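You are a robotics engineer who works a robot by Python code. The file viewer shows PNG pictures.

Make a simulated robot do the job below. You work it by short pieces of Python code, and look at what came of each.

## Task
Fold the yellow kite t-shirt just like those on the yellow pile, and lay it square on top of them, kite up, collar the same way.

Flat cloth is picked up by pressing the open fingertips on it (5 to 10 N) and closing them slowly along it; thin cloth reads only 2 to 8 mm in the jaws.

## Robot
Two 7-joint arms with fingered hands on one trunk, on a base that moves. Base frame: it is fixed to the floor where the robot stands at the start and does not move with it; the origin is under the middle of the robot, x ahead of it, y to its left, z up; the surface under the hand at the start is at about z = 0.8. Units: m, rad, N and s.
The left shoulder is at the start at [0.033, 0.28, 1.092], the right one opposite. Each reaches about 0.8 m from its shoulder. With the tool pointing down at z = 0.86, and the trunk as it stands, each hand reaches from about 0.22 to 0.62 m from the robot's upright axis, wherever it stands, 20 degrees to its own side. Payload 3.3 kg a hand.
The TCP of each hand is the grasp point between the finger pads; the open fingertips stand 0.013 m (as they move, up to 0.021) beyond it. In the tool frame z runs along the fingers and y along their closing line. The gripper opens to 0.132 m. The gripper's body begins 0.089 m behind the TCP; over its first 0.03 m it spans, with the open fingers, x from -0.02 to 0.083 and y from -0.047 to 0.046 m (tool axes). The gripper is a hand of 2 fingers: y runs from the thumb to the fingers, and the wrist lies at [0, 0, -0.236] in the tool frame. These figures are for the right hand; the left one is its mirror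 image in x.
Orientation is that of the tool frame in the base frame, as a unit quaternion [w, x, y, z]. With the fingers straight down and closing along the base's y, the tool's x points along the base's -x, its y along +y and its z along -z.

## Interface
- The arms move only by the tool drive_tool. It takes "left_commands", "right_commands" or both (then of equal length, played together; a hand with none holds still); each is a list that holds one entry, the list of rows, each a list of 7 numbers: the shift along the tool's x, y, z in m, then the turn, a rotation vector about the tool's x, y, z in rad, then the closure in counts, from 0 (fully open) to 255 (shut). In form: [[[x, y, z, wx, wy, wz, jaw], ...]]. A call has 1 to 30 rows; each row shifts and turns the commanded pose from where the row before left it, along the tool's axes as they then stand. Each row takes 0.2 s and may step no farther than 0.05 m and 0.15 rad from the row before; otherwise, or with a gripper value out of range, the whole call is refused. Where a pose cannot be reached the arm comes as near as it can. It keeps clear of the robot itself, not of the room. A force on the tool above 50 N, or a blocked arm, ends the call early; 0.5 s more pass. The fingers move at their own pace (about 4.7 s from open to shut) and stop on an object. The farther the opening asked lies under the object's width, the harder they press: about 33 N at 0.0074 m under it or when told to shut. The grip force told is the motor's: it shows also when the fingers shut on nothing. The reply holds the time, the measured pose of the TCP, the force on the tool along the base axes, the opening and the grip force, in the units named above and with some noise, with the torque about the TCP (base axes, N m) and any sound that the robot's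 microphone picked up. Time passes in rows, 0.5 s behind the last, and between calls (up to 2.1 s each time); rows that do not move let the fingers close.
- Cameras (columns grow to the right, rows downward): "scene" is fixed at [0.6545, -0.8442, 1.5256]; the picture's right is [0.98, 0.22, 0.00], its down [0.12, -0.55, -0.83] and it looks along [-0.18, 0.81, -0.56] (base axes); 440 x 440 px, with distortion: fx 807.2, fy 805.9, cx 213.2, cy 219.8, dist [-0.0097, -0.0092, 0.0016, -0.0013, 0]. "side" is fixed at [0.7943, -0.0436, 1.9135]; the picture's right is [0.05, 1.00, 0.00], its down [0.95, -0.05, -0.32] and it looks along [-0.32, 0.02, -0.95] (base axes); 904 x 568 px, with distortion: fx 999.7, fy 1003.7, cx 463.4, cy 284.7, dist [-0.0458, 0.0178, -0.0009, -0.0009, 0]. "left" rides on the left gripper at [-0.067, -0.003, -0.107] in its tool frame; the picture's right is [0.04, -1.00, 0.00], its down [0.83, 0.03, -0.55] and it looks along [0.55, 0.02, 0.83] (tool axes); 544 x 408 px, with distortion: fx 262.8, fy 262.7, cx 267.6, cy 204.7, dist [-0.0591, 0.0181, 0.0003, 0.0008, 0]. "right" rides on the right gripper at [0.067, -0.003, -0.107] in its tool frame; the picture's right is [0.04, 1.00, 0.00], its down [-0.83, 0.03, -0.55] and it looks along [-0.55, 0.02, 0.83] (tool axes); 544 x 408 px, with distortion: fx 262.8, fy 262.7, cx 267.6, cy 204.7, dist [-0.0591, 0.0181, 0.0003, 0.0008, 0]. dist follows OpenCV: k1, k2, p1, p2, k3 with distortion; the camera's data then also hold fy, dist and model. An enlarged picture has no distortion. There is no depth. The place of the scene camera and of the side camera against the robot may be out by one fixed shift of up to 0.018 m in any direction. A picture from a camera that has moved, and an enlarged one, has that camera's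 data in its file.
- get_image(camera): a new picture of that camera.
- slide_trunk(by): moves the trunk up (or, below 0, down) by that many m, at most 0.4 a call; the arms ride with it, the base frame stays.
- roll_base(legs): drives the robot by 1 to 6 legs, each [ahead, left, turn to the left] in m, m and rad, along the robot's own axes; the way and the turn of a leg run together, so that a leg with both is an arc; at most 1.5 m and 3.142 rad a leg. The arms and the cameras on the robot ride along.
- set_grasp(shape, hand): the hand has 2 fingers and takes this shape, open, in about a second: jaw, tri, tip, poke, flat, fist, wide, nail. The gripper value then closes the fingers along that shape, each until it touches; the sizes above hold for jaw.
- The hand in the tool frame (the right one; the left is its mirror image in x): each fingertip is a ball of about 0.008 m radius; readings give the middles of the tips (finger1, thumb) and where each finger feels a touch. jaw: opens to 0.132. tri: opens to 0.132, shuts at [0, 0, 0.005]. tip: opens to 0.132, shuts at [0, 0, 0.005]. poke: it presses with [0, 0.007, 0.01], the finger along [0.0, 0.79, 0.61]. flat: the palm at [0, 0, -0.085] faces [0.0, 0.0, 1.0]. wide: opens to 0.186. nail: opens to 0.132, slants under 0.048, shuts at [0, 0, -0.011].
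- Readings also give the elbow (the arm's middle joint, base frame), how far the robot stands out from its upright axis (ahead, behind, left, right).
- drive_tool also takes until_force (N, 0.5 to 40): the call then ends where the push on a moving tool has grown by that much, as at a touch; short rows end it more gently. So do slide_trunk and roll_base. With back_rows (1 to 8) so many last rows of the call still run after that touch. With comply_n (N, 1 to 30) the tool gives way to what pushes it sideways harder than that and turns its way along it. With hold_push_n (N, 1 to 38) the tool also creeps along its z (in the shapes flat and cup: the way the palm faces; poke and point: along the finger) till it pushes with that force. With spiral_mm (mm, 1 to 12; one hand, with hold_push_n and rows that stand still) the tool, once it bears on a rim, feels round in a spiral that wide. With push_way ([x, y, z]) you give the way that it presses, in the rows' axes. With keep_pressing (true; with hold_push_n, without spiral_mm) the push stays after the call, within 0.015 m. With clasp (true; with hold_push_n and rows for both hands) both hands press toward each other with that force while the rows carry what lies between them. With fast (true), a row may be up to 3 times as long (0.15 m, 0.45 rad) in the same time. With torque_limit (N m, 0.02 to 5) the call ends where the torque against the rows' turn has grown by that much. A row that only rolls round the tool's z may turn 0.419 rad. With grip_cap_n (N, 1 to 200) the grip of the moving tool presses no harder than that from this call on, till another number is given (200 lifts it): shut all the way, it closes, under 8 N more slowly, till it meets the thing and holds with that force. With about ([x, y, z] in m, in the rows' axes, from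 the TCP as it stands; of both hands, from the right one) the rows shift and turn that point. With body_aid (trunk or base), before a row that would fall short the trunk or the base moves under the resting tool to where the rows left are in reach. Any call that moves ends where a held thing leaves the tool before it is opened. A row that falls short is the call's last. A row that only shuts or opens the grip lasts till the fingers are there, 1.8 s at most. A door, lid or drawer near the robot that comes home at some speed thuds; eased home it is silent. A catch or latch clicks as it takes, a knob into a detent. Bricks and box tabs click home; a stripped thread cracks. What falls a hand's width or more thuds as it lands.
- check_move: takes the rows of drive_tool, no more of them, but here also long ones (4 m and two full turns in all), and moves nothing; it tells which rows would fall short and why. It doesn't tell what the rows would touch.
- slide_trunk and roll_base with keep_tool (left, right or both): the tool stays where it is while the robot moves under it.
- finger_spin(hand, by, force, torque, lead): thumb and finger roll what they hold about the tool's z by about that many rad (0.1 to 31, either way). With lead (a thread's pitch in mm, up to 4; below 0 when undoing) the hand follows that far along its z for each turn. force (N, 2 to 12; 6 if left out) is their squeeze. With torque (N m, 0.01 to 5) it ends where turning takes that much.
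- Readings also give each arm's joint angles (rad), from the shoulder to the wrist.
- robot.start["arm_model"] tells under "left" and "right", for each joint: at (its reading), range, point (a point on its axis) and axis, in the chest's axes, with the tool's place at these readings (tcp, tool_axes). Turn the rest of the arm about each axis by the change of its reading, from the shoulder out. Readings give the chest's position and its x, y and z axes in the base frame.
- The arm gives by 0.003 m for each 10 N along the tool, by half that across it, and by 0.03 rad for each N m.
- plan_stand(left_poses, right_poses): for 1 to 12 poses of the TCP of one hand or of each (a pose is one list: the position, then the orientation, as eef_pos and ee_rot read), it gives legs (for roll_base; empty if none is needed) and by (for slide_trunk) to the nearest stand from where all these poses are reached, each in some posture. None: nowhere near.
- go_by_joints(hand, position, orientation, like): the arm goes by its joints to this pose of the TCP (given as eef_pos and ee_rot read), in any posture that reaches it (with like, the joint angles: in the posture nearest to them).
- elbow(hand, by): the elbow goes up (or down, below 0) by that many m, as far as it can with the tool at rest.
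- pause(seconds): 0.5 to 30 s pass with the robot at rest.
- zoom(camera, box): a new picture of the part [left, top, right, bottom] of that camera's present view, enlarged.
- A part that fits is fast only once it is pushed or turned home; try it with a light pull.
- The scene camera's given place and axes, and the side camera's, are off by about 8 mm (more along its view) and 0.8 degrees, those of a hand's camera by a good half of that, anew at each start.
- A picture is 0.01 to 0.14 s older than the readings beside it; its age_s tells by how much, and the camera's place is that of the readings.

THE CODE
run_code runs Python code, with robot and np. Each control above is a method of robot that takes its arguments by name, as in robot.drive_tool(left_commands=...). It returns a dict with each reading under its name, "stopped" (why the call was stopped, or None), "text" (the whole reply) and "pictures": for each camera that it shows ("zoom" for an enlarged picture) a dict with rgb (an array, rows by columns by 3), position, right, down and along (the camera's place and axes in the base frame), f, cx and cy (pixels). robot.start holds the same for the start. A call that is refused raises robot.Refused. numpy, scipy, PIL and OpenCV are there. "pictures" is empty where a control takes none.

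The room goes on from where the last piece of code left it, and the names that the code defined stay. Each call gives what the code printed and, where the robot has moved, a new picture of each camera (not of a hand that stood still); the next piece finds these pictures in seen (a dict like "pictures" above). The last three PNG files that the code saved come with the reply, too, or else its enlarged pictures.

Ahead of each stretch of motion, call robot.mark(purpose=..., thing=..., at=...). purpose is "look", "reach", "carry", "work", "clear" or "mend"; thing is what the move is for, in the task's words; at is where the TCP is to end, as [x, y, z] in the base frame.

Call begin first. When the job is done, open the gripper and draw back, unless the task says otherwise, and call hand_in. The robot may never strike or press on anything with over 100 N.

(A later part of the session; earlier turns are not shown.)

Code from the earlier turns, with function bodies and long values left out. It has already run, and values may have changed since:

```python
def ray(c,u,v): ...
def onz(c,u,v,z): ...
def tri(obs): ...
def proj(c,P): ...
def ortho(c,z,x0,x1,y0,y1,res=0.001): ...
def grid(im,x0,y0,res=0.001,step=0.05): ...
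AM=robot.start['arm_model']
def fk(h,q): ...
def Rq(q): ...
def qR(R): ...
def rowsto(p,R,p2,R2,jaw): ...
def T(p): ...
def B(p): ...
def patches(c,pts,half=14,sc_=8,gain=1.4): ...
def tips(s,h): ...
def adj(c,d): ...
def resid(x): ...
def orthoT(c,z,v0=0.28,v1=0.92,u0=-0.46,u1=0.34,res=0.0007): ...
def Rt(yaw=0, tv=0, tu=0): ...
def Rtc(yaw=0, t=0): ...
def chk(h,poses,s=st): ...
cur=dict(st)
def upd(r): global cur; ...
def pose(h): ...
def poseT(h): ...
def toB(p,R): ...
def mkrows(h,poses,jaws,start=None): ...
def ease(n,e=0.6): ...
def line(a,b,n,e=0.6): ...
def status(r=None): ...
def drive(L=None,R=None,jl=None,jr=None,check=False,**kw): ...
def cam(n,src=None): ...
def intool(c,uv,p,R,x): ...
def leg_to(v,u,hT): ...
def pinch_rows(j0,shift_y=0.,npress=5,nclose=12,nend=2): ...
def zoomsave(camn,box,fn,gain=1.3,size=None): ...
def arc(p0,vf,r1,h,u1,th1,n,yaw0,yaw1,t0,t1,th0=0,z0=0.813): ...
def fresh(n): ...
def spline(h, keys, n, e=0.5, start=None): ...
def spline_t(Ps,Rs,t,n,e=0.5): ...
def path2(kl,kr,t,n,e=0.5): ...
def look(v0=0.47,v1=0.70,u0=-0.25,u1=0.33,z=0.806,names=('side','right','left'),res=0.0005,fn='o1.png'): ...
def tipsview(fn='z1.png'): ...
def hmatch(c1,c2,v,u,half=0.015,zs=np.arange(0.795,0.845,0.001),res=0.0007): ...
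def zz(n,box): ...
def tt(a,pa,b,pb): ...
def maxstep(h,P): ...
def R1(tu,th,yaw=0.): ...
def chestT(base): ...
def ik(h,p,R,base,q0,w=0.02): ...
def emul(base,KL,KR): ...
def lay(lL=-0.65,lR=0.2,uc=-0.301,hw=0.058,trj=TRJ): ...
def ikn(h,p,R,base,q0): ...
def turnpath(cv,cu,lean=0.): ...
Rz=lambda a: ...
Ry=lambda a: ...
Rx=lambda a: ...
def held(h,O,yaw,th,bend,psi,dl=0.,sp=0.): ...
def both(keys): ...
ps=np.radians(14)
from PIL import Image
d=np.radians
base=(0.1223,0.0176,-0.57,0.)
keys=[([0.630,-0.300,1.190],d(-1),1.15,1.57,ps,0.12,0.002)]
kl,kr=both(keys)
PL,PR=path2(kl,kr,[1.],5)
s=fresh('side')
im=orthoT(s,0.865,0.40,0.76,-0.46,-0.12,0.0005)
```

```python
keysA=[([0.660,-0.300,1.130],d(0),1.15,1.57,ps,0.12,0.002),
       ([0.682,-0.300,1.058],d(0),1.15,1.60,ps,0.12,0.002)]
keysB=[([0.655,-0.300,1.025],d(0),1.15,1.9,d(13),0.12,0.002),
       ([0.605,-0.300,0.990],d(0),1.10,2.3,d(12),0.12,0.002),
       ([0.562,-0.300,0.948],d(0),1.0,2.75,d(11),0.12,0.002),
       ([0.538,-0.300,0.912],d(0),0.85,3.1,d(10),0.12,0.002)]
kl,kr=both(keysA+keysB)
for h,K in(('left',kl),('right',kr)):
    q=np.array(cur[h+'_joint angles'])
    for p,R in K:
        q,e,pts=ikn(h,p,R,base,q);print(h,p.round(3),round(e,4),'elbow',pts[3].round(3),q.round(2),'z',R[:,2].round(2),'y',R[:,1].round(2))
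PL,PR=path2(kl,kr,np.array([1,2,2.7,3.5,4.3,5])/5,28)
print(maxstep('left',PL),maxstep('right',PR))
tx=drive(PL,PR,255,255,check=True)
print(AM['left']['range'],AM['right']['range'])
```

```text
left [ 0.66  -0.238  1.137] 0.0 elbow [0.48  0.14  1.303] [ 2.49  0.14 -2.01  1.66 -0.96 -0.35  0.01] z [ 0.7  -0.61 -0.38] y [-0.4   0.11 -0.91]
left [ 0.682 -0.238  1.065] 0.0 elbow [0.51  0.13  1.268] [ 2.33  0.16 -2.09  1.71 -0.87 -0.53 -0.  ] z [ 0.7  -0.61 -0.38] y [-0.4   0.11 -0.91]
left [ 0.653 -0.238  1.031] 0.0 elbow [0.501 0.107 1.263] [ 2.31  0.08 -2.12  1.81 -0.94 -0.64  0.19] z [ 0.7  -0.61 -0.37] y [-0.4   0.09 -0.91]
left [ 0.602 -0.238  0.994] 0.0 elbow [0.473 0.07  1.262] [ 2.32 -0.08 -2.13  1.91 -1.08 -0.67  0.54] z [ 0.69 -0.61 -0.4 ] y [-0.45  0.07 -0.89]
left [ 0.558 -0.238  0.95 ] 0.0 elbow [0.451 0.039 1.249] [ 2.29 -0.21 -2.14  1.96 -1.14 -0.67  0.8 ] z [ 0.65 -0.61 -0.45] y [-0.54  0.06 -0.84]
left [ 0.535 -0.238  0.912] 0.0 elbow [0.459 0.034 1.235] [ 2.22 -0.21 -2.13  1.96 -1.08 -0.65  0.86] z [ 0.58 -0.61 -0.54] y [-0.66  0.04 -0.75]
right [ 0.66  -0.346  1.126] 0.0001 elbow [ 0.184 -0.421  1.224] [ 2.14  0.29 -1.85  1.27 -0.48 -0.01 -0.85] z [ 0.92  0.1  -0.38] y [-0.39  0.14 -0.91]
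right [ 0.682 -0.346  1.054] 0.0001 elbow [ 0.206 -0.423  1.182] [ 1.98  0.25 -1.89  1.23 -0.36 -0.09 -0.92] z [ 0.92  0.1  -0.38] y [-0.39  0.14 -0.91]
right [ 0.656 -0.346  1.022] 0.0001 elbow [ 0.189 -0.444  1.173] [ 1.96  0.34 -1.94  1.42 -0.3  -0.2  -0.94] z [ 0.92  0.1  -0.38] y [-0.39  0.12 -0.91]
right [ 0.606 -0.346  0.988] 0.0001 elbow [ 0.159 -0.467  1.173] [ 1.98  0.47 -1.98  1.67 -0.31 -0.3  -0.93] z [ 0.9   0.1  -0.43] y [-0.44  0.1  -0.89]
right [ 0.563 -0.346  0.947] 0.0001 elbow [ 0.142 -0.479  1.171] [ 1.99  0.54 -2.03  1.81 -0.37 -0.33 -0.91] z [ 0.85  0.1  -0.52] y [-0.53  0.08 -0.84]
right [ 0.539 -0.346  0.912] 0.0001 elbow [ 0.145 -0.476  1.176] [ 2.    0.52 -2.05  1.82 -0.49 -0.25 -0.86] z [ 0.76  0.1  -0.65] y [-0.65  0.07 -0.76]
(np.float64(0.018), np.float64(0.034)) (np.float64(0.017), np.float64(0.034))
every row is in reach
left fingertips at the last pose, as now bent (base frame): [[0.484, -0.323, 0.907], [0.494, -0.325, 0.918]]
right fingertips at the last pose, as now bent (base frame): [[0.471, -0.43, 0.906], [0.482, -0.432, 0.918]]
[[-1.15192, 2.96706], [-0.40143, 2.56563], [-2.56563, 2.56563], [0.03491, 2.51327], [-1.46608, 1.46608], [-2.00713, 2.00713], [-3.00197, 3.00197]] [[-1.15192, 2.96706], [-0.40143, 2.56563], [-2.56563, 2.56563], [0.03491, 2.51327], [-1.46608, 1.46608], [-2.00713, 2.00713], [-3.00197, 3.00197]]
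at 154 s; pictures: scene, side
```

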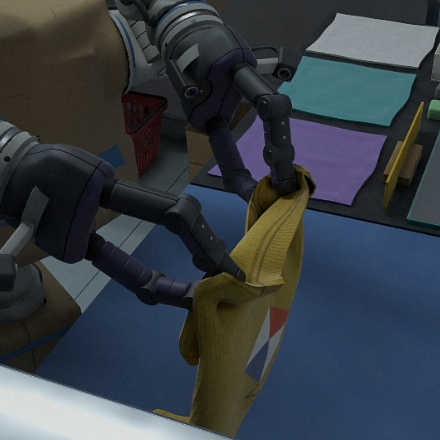

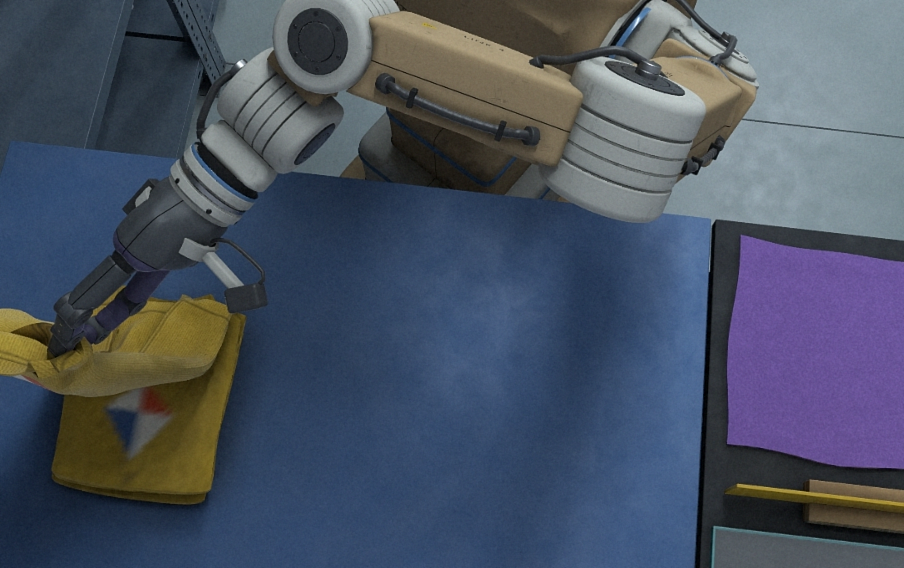

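```python
kl,kr=both(keysA);PL,PR=path2(kl,kr,[0.48,1.],13)
robot.mark(purpose="carry",thing="yellow kite t-shirt",at=[float(x) for x in B(keysA[-1][0])])
drive(PL,PR,255,255);status()
s=fresh('side');im=orthoT(s,0.865,0.40,0.76,-0.46,-0.12,0.0005);Image.fromarray(np.array(im)).save('o.png')
_=zoomsave('side',[0,270,300,520],'z1.png',1.4,(1080,900))
```

```text
t 157.9 stopped None base [0.1236, -0.0027, -0.735] chest [0.1364, -0.0153, 1.0924]
left T [ 0.6806 -0.2384  1.0659] z-axis [ 0.69 -0.61 -0.39] F [-0.4 -0.5  0.2] gap 0.0092 grip 32.9 elbow [0.524 0.137 1.251] 
   q [2.25, 0.213, -1.93, 1.707, -0.988, -0.585, -0.073] tips [[0.0003, 0.0064, 0.0017], [0.0004, -0.0092, 0.0036]]
right T [ 0.6813 -0.3471  1.0544] z-axis [ 0.92  0.1  -0.38] F [ 0.6 -0.   0. ] gap 0.0116 grip 33.2 elbow [ 0.202 -0.426  1.187] 
   q [2.002, 0.269, -1.906, 1.274, -0.356, -0.101, -0.909] tips [[-0.0001, 0.0067, 0.0019], [0.0004, -0.0096, 0.0033]]
at 158 s; pictures: scene, right, left, side, o.png, z1.png
```

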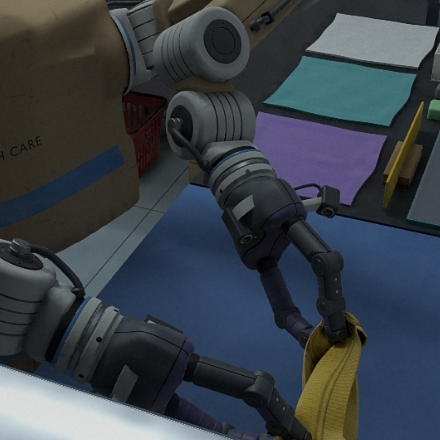

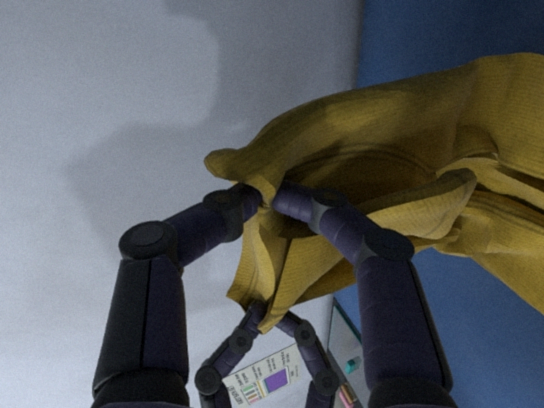

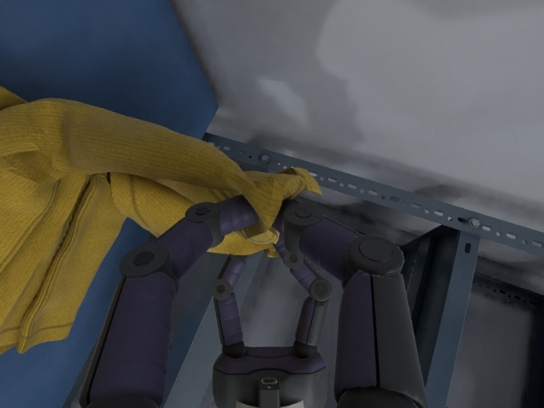

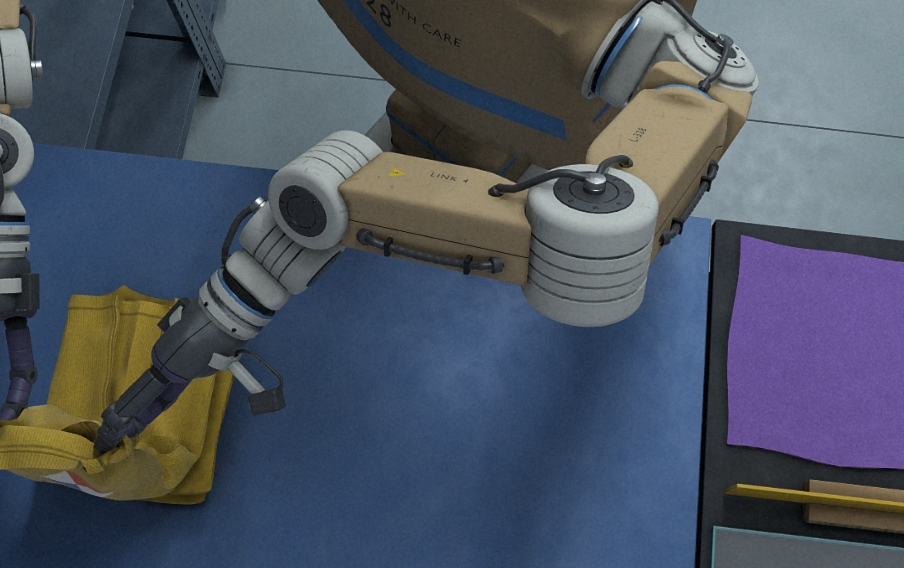

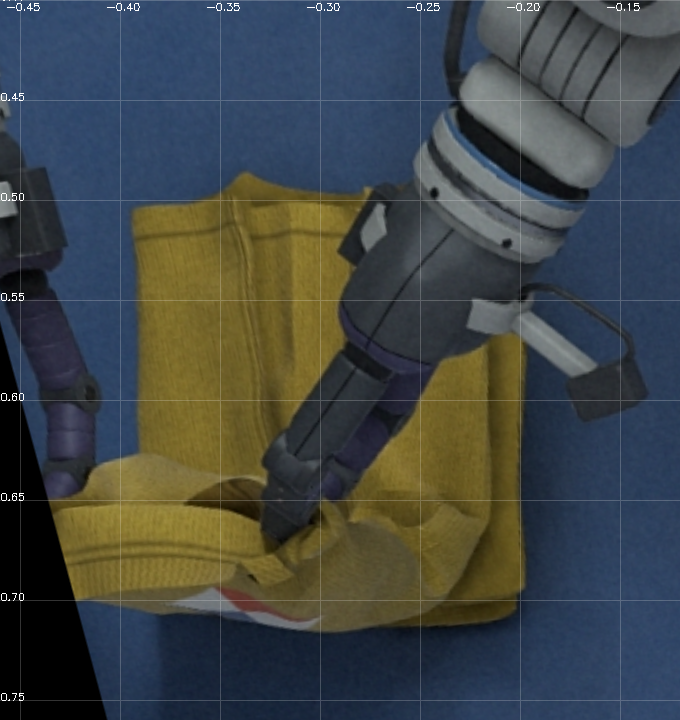

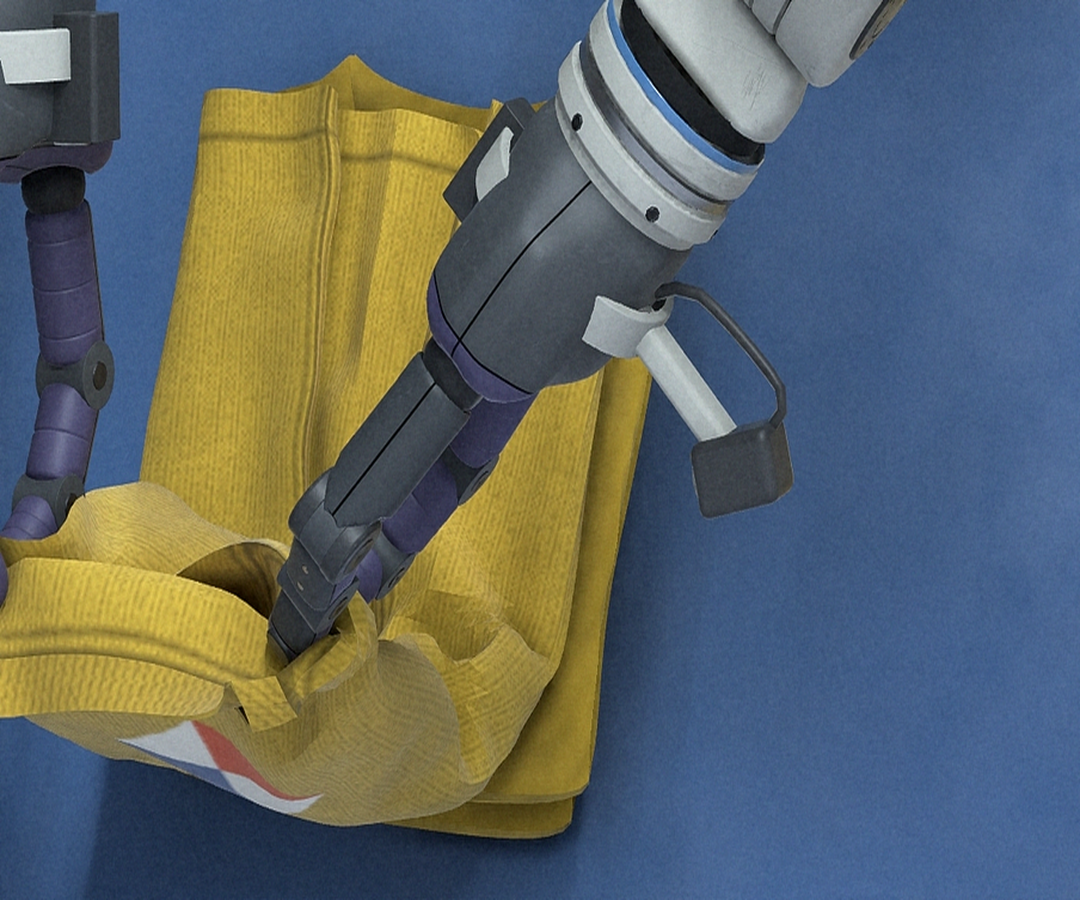

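```python
keysB=[([0.668,-0.300,1.030],d(0),1.15,1.85,d(13.5),0.12,0.002),
       ([0.630,-0.299,0.998],d(0),1.13,2.15,d(12.5),0.12,0.002),
       ([0.585,-0.299,0.965],d(0),1.08,2.55,d(11.5),0.12,0.002)]
kl,kr=both(keysB);PL,PR=path2(kl,kr,[0.27,0.62,1.],13)
print(maxstep('left',PL),maxstep('right',PR))
robot.mark(purpose="work",thing="yellow kite t-shirt",at=[float(x) for x in B(keysB[-1][0])])
drive(PL,PR,255,255);status()
s=fresh('side');im=orthoT(s,0.875,0.40,0.76,-0.46,-0.12,0.0005);Image.fromarray(np.array(im)).save('o.png')
_=zoomsave('side',[0,270,300,520],'z1.png',1.4,(1080,900))
```

```text
(np.float64(0.015), np.float64(0.013)) (np.float64(0.015), np.float64(0.013))
t 162.2 stopped None base [0.1236, -0.0027, -0.735] chest [0.1356, -0.0156, 1.0913]
left T [ 0.5818 -0.2372  0.9674] z-axis [ 0.68 -0.61 -0.4 ] F [-0.5  0.2  0.2] gap 0.0092 grip 33.1 elbow [0.48  0.055 1.233] 
   q [2.196, -0.11, -2.028, 1.937, -1.281, -0.763, 0.663] tips [[0.0003, 0.0064, 0.0017], [0.0004, -0.0092, 0.0036]]
right T [ 0.5861 -0.3437  0.9643] z-axis [ 0.89  0.1  -0.45] F [ 0.6 -0.4  0.1] gap 0.0116 grip 33.0 elbow [ 0.149 -0.476  1.169] 
   q [1.977, 0.517, -2.009, 1.785, -0.311, -0.372, -0.935] tips [[-0.0001, 0.0067, 0.0019], [0.0004, -0.0096, 0.0033]]
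at 163 s; pictures: scene, right, left, side, o.png, z1.png
```

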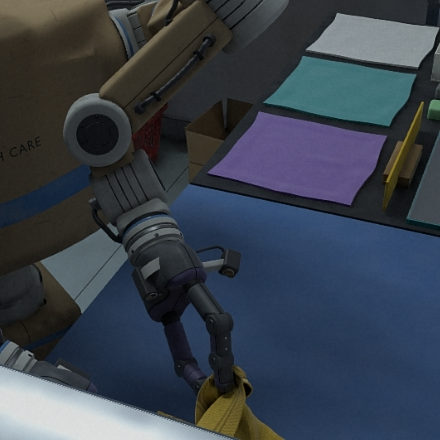

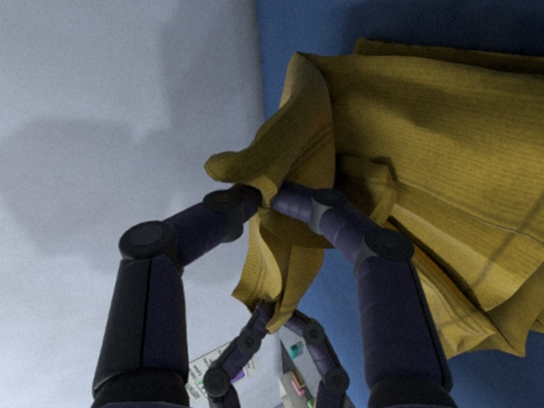

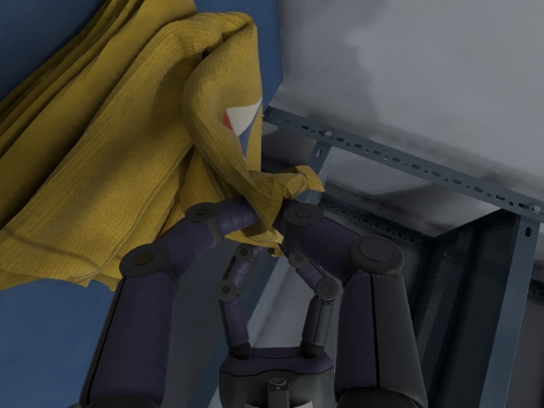

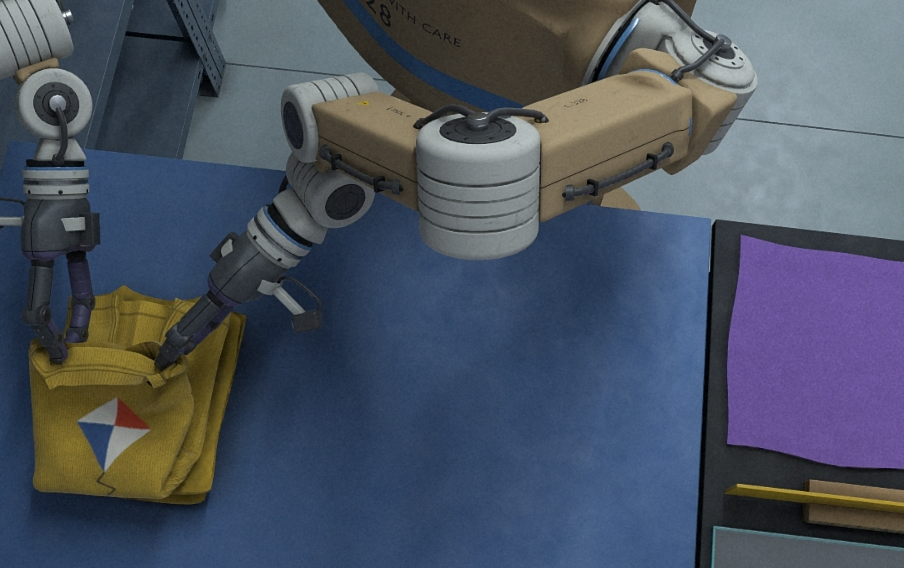

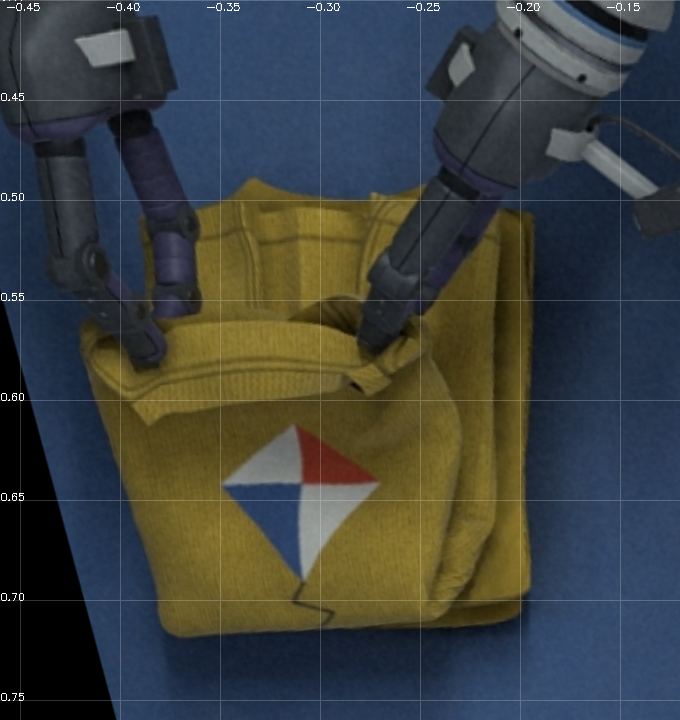

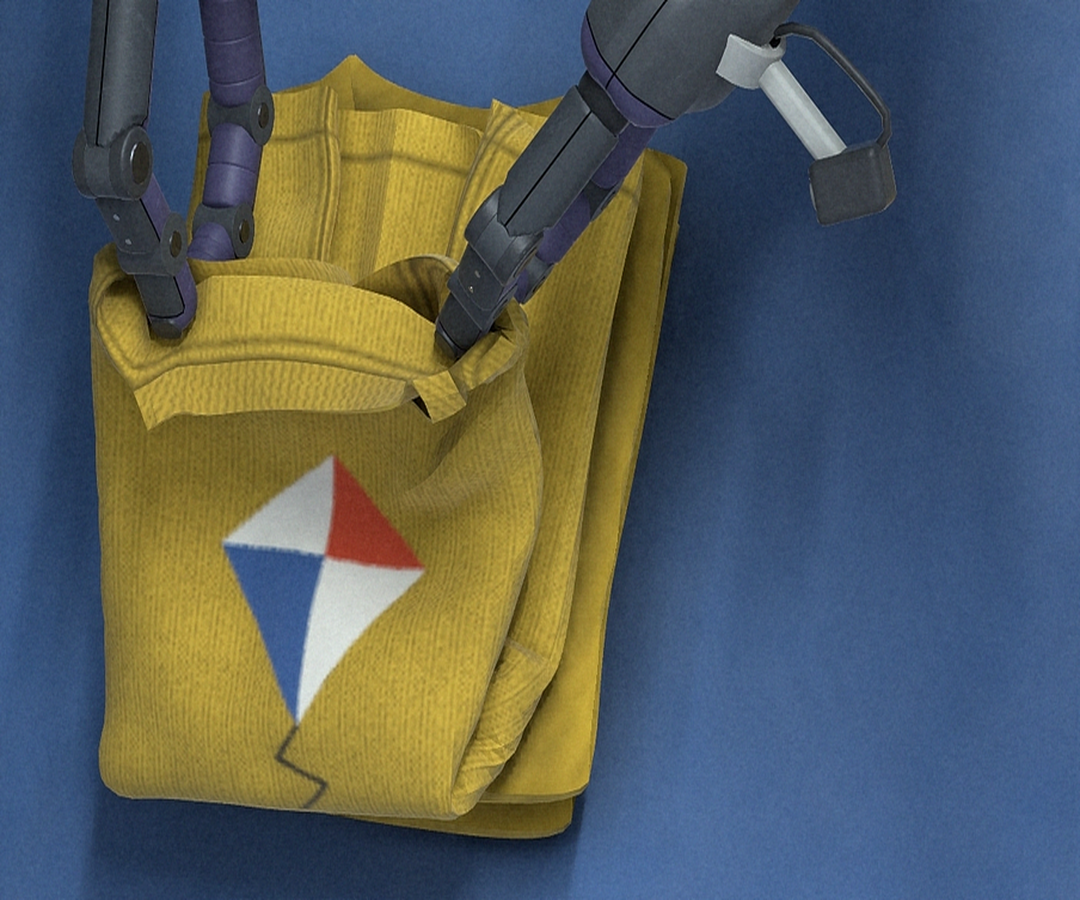

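```python
keysC=[([0.555,-0.298,0.936],d(0),0.97,2.85,d(11),0.12,0.003),
       ([0.538,-0.298,0.909],d(0),0.84,3.1,d(10),0.12,0.004)]
kl,kr=both(keysC);PL,PR=path2(kl,kr,[0.55,1.],9)
print(maxstep('left',PL),maxstep('right',PR))
robot.mark(purpose="work",thing="yellow kite t-shirt",at=[float(x) for x in B(keysC[-1][0])])
drive(PL,PR,255,255);status()
s=fresh('side');im=orthoT(s,0.88,0.40,0.76,-0.46,-0.12,0.0005);Image.fromarray(np.array(im)).save('o.png')
_=zoomsave('side',[0,270,300,520],'z1.png',1.4,(1080,900))
```

```text
(np.float64(0.011), np.float64(0.04)) (np.float64(0.01), np.float64(0.041))
t 165.2 stopped None base [0.1236, -0.0027, -0.735] chest [0.1354, -0.0156, 1.0925]
left T [ 0.5344 -0.234   0.9087] z-axis [ 0.57 -0.61 -0.55] F [-0.1 -0.2  0.3] gap 0.0092 grip 33.3 elbow [0.481 0.043 1.217] 
   q [2.131, -0.145, -2.026, 1.981, -1.206, -0.702, 0.82] tips [[0.0003, 0.0064, 0.0017], [0.0004, -0.0092, 0.0036]]
right T [ 0.5384 -0.3462  0.9091] z-axis [ 0.75  0.1  -0.65] F [ 1.  -0.1 -0.5] gap 0.0112 grip 32.2 elbow [ 0.145 -0.476  1.178] 
   q [2.011, 0.522, -2.04, 1.838, -0.513, -0.255, -0.838] tips [[-0.0001, 0.0067, 0.0019], [0.0004, -0.0096, 0.0033]]
at 165 s; pictures: scene, right, left, side, o.png, z1.png
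```

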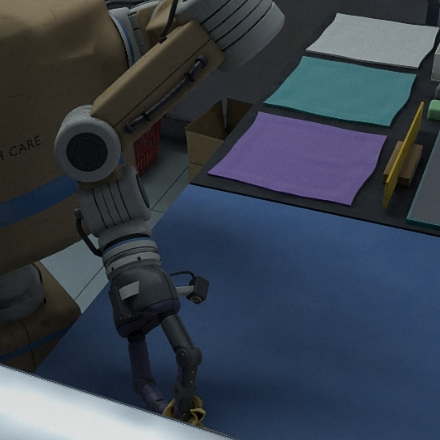

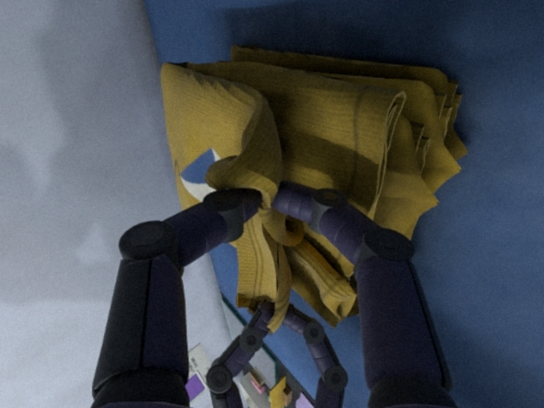

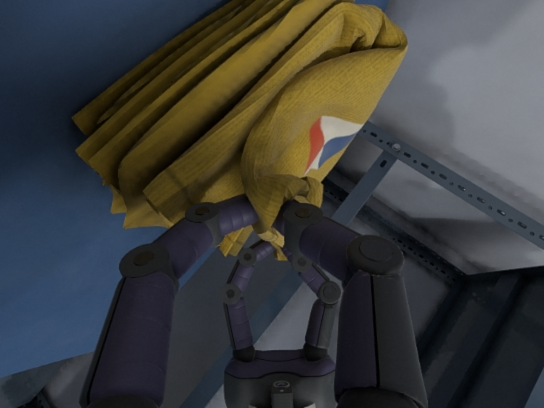

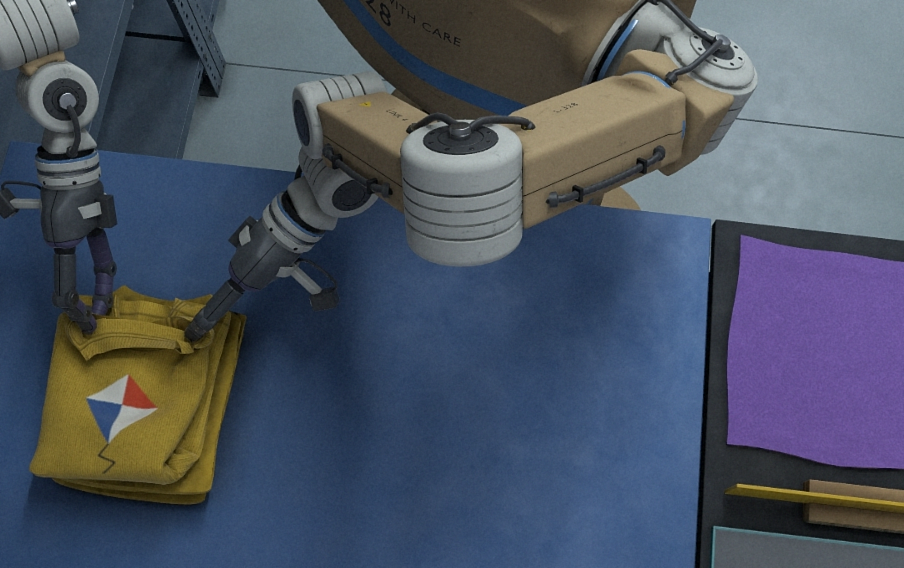

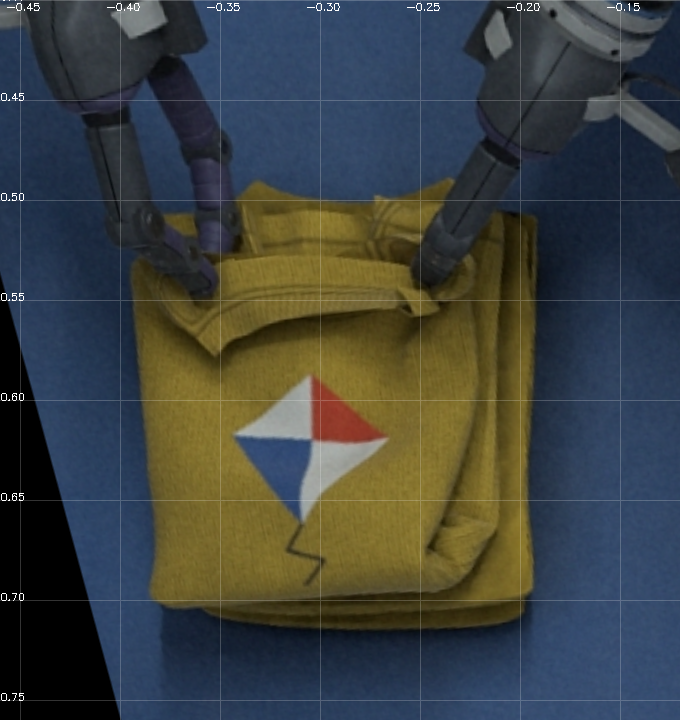

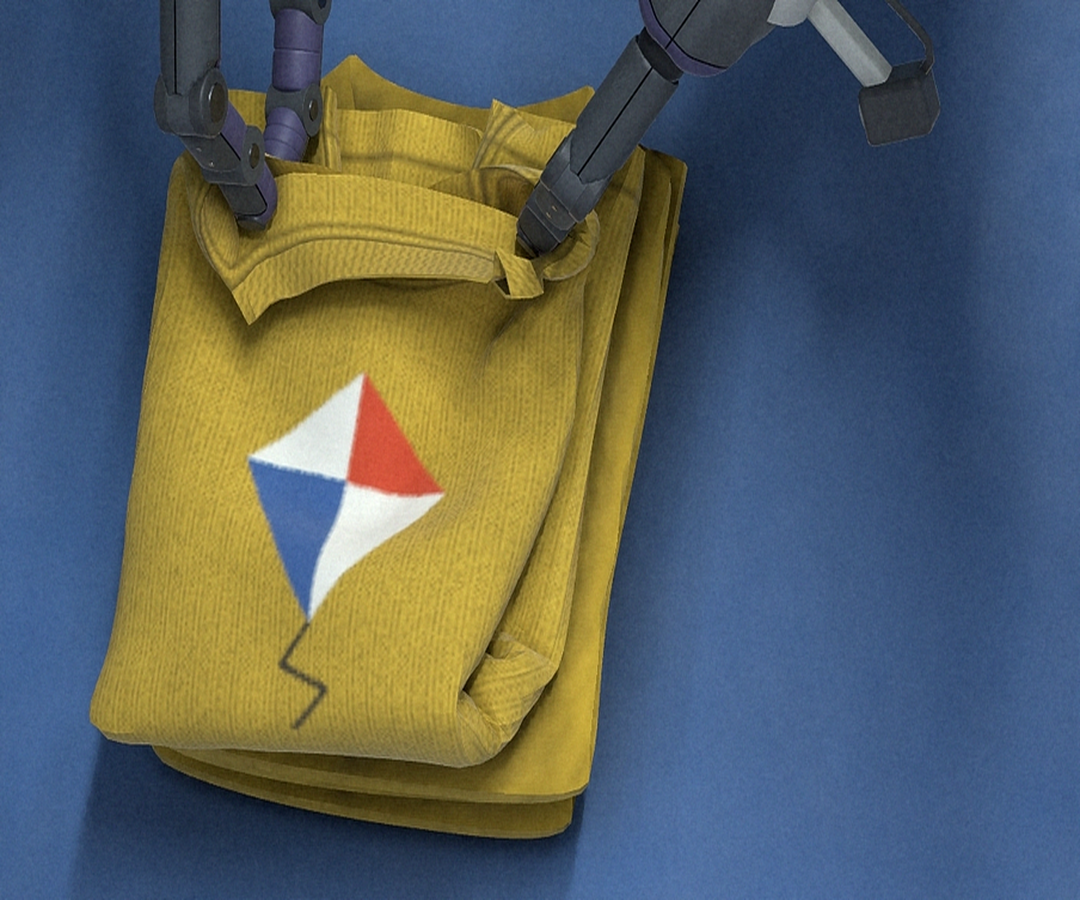

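```python
pl,Rl=poseT('left');pr,Rr_=poseT('right')
def back(p,R,dz,up,dv=0): return p-R[:,2]*dz+np.array([dv,0,up])
KL=[(back(pl,Rl,0.022,0.000,-0.006),Rl),(back(pl,Rl,0.045,0.025,-0.006),Rl)]
KR=[(back(pr,Rr_,0.022,0.000,-0.004),Rr_),(back(pr,Rr_,0.040,0.025,0.0),Rr_)]
PL,PR=path2(KL,KR,[0.5,1.],7)
PL=[pose('left')]*1+PL;PR=[pose('right')]*1+PR
print(KL[-1][0],KR[-1][0])
for h,K in(('left',KL),('right',KR)):
    q=np.array(cur[h+'_joint angles'])
    for p,R in K:
        q,e,pts=ikn(h,p,R,base,q);print(h,p.round(3),round(e,4),'elbow',pts[3].round(3),q.round(2))
tx=drive(PL,PR,190,190,check=True)
```

```text
[ 0.5026 -0.2065  0.9582] [ 0.5084 -0.3501  0.9603]
left [ 0.516 -0.221  0.921] 0.0 elbow [0.442 0.035 1.252] [ 2.3  -0.24 -2.1   2.07 -1.13 -0.62  1.  ]
left [ 0.503 -0.206  0.958] 0.0 elbow [0.426 0.055 1.286] [ 2.44 -0.21 -2.02  2.17 -1.15 -0.51  1.06]
right [ 0.518 -0.348  0.923] 0.0001 elbow [ 0.128 -0.481  1.187] [ 2.06  0.57 -2.05  1.91 -0.53 -0.24 -0.82]
right [ 0.508 -0.35   0.96 ] 0.0001 elbow [ 0.112 -0.479  1.209] [ 2.16  0.6  -2.03  1.94 -0.59 -0.17 -0.76]
every row is in reach
left fingertips at the last pose, as now bent (base frame): [[0.459, -0.286, 0.953], [0.469, -0.289, 0.963]]
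right fingertips at the last pose, as now bent (base frame): [[0.442, -0.428, 0.954], [0.453, -0.431, 0.965]]
at 165 s; pictures: scene, side
```

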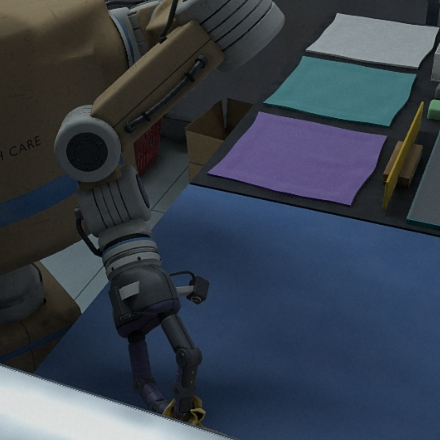

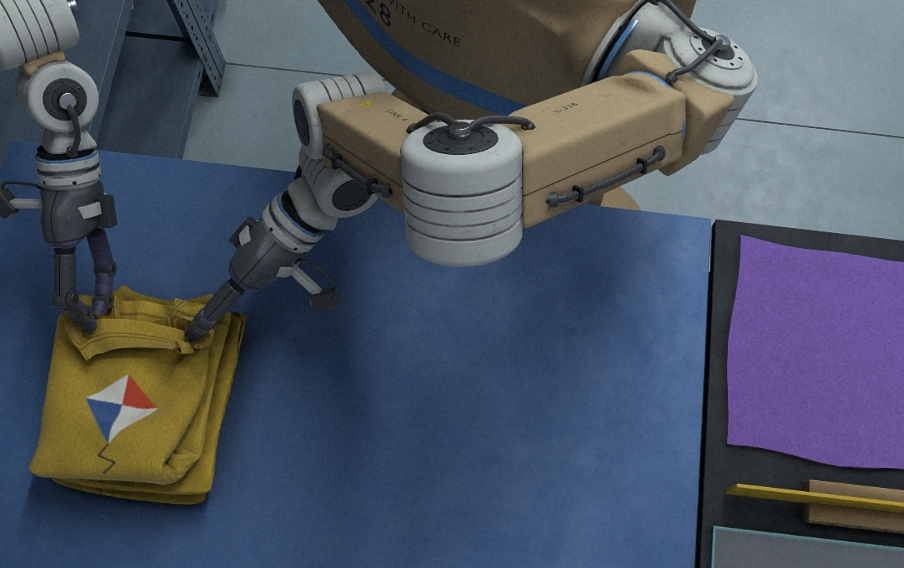

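```python
robot.mark(purpose="clear",thing="yellow kite t-shirt",at=[float(x) for x in B((KL[-1][0]+KR[-1][0])/2)])
drive(PL,PR,190,190);status()
s=fresh('side');im=orthoT(s,0.88,0.40,0.76,-0.46,-0.12,0.0005);Image.fromarray(np.array(im)).save('o.png')
_=zoomsave('side',[0,270,300,520],'z1.png',1.4,(1080,900))
L=fresh('left');Rr=fresh('right')
Image.fromarray(np.clip(np.hstack([L['rgb'][0:300,60:400],Rr['rgb'][0:300,140:480]])*1.5,0,255).astype(np.uint8)).resize((1700,750),Image.LANCZOS).save('h.png')
```

```text
t 168.1 stopped None base [0.1236, -0.0027, -0.735] chest [0.1351, -0.0154, 1.0917]
left T [ 0.5027 -0.2057  0.9578] z-axis [ 0.57 -0.61 -0.55] F [-0.   0.1  0.2] gap 0.0333 grip 0.1 elbow [0.433 0.057 1.28 ] 
   q [2.41, -0.188, -1.976, 2.18, -1.216, -0.522, 1.061] tips [[0.0004, 0.0243, 0.0048], [0.0003, -0.025, 0.0039]]
right T [ 0.5091 -0.3506  0.9597] z-axis [ 0.75  0.1  -0.66] F [ 1.  -0.7 -0.1] gap 0.034 grip 0.1 elbow [ 0.112 -0.481  1.207] 
   q [2.157, 0.613, -1.998, 1.955, -0.625, -0.182, -0.756] tips [[0.0, 0.0238, 0.0054], [-0.0002, -0.0257, 0.0053]]
at 168 s; pictures: scene, right, left, side, o.png, z1.png, h.png
```

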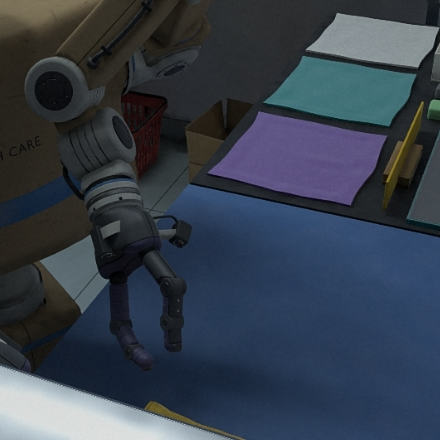

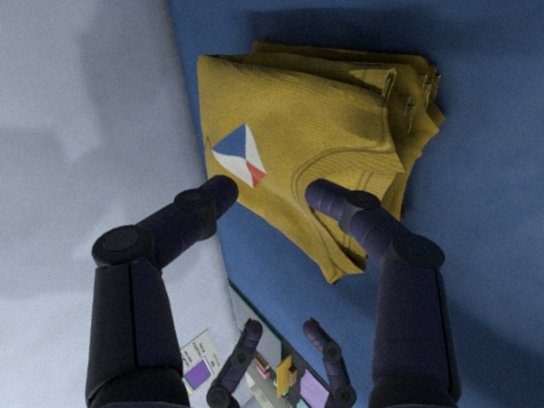

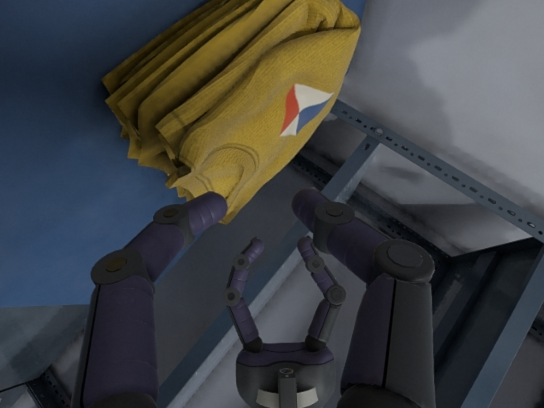

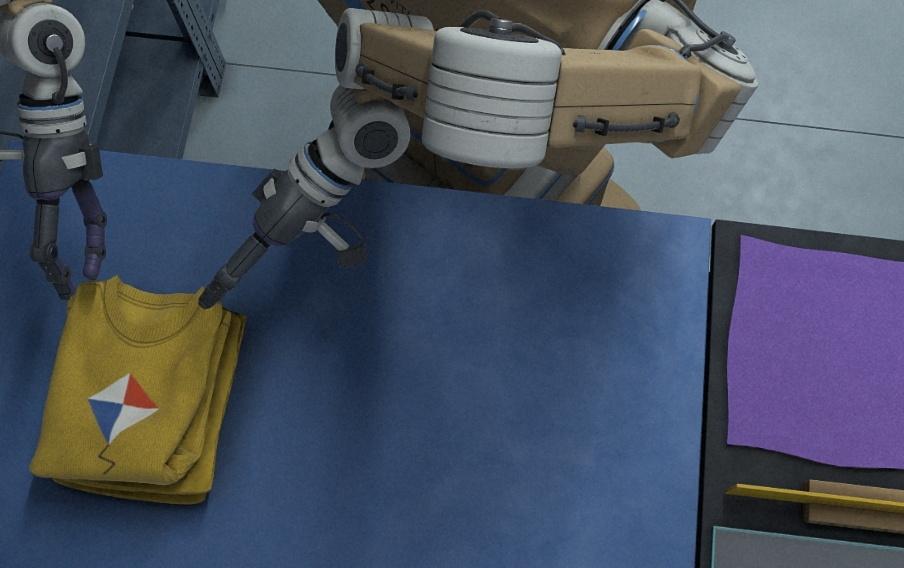

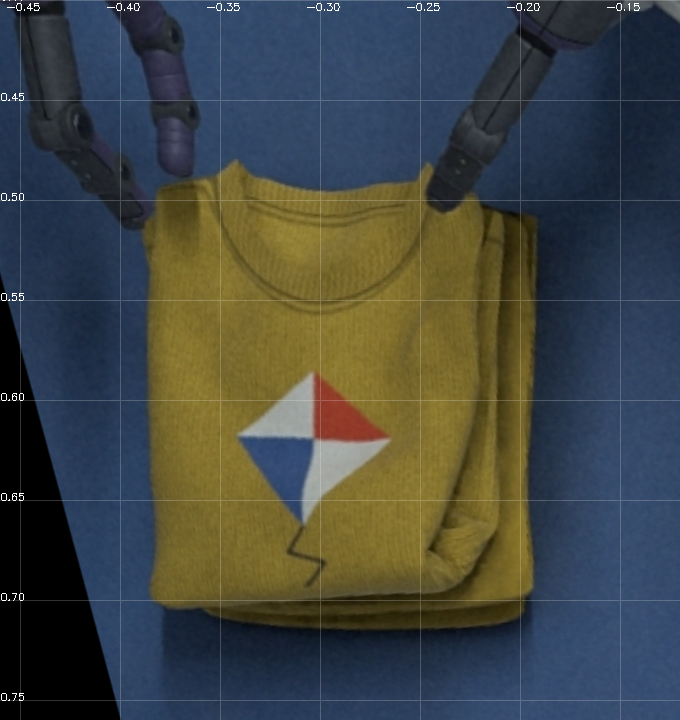

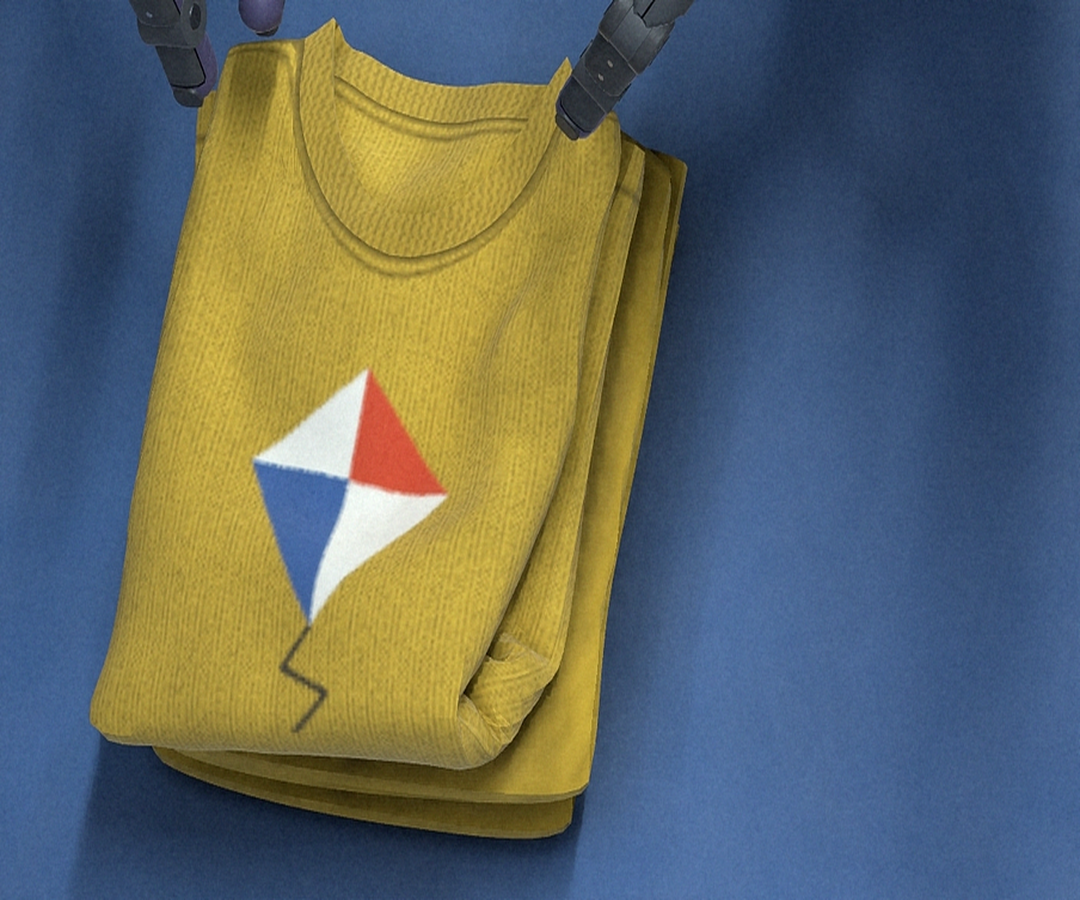

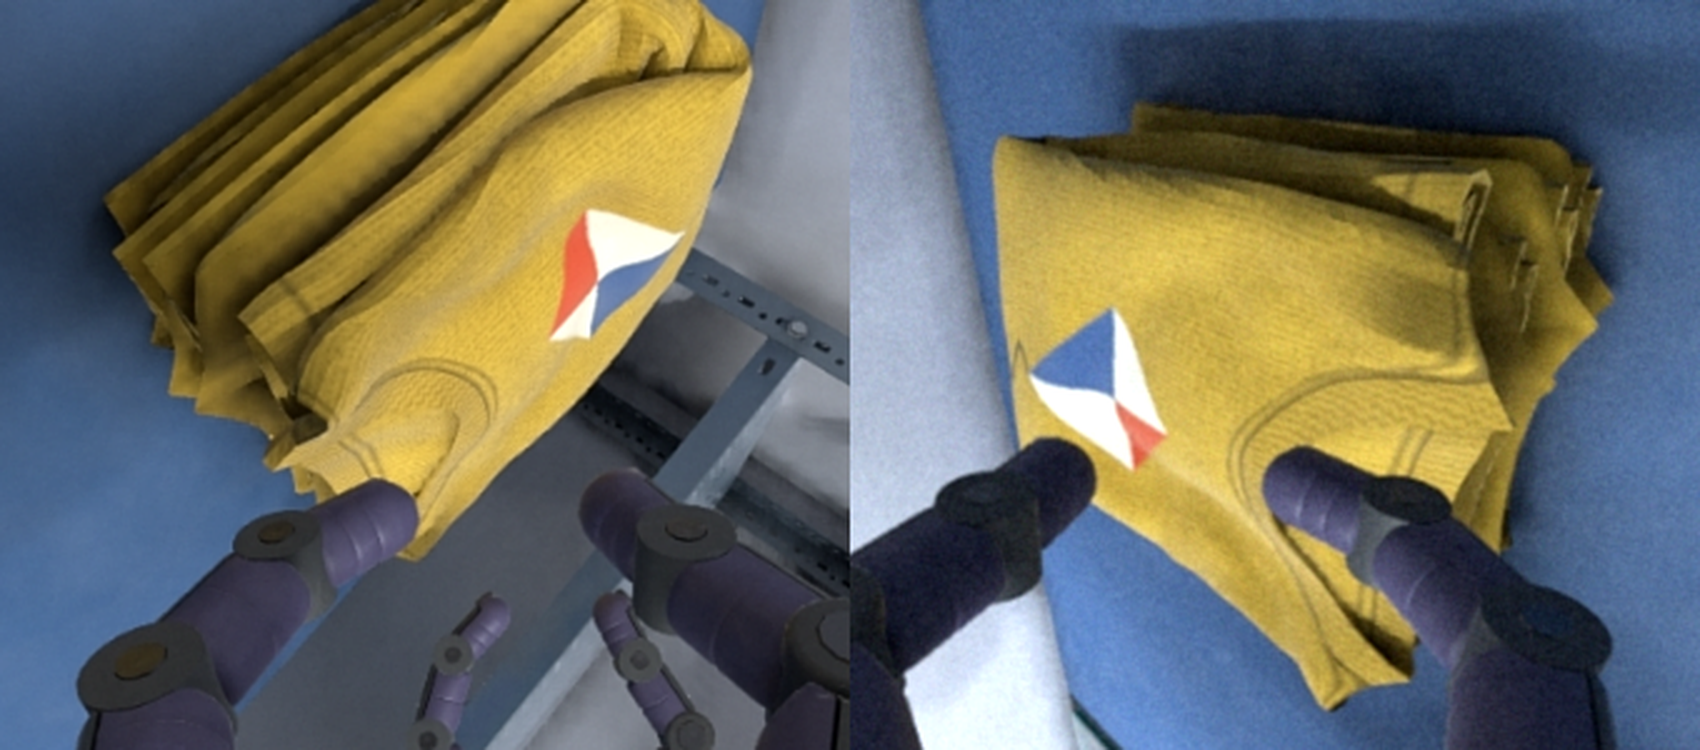

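```python
def Lp(x,y): return (L,60+x/2.5,y/2.5)
def Rp(x,y): return (Rr,140+(x-850)/2.5,y/2.5)
def Sp(x,y): return (s,x/3.6,270+y/3.6)
pts={'kite top':[Sp(369,368),Lp(551,340),Rp(1135,470)],
 'kite centre':[Sp(349,480),Lp(597,281),Rp(1117,399)],
 'kite left(+u)':[Sp(446,495),Lp(587,210),Rp(1167,434)],
 'kite right':[Sp(252,460),Rp(1113,308)],
 'kite bottom':[Sp(311,625),Lp(685,233),Rp(1030,373)],
 'collar tip R':[Sp(333,18),Rp(1510,430)],
 'collar tip L':[Sp(568,58),Lp(275,468)],
 'far right corner':[Sp(92,722),Rp(998,142)],
 'far left corner top':[Sp(462,762),Lp(750,65)],
 'hem corner L':[Sp(645,150),Lp(242,315)],
 'shoulder R':[Sp(230,47),Rp(1466,258)]}
for k,o in pts.items():
    x,e=tri(o);print(k,T(x).round(3),e)
    if len(o)==3:
        print('    ',[T(tri([o[0],q])[0]).round(3) for q in o[1:]])
_=zoomsave('left',[90,0,390,240],'z2.png',1.6,(1250,1000))
_=zoomsave('right',[170,20,470,300],'z3.png',1.6,(1071,1000))
```

```text
kite top [ 0.589 -0.304  0.909] [0.017, 0.0124, 0.0134]
     [array([ 0.595, -0.325,  0.889]), array([ 0.588, -0.307,  0.921])]
kite centre [ 0.623 -0.31   0.897] [0.0134, 0.0068, 0.01]
     [array([ 0.628, -0.322,  0.888]), array([ 0.619, -0.313,  0.903])]
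kite left(+u) [ 0.623 -0.285  0.881] [0.0145, 0.0108, 0.013]
     [array([ 0.63 , -0.292,  0.881]), array([ 0.615, -0.291,  0.883])]
kite right [ 0.619 -0.345  0.899] [0.0078, 0.0078]
kite bottom [ 0.666 -0.309  0.909] [0.011, 0.0043, 0.0087]
     [array([ 0.671, -0.318,  0.904]), array([ 0.664, -0.31 ,  0.913])]
collar tip R [ 0.481 -0.357  0.898] [0.0085, 0.0085]
collar tip L [ 0.481 -0.305  0.847] [0.0034, 0.0034]
far right corner [ 0.7   -0.383  0.887] [0.0016, 0.0016]
far left corner top [ 0.704 -0.265  0.901] [0.0074, 0.0074]
hem corner L [ 0.507 -0.277  0.819] [0.0125, 0.0125]
shoulder R [ 0.497 -0.387  0.896] [0.0051, 0.0051]
at 168 s; pictures: z2.png, z3.png
```

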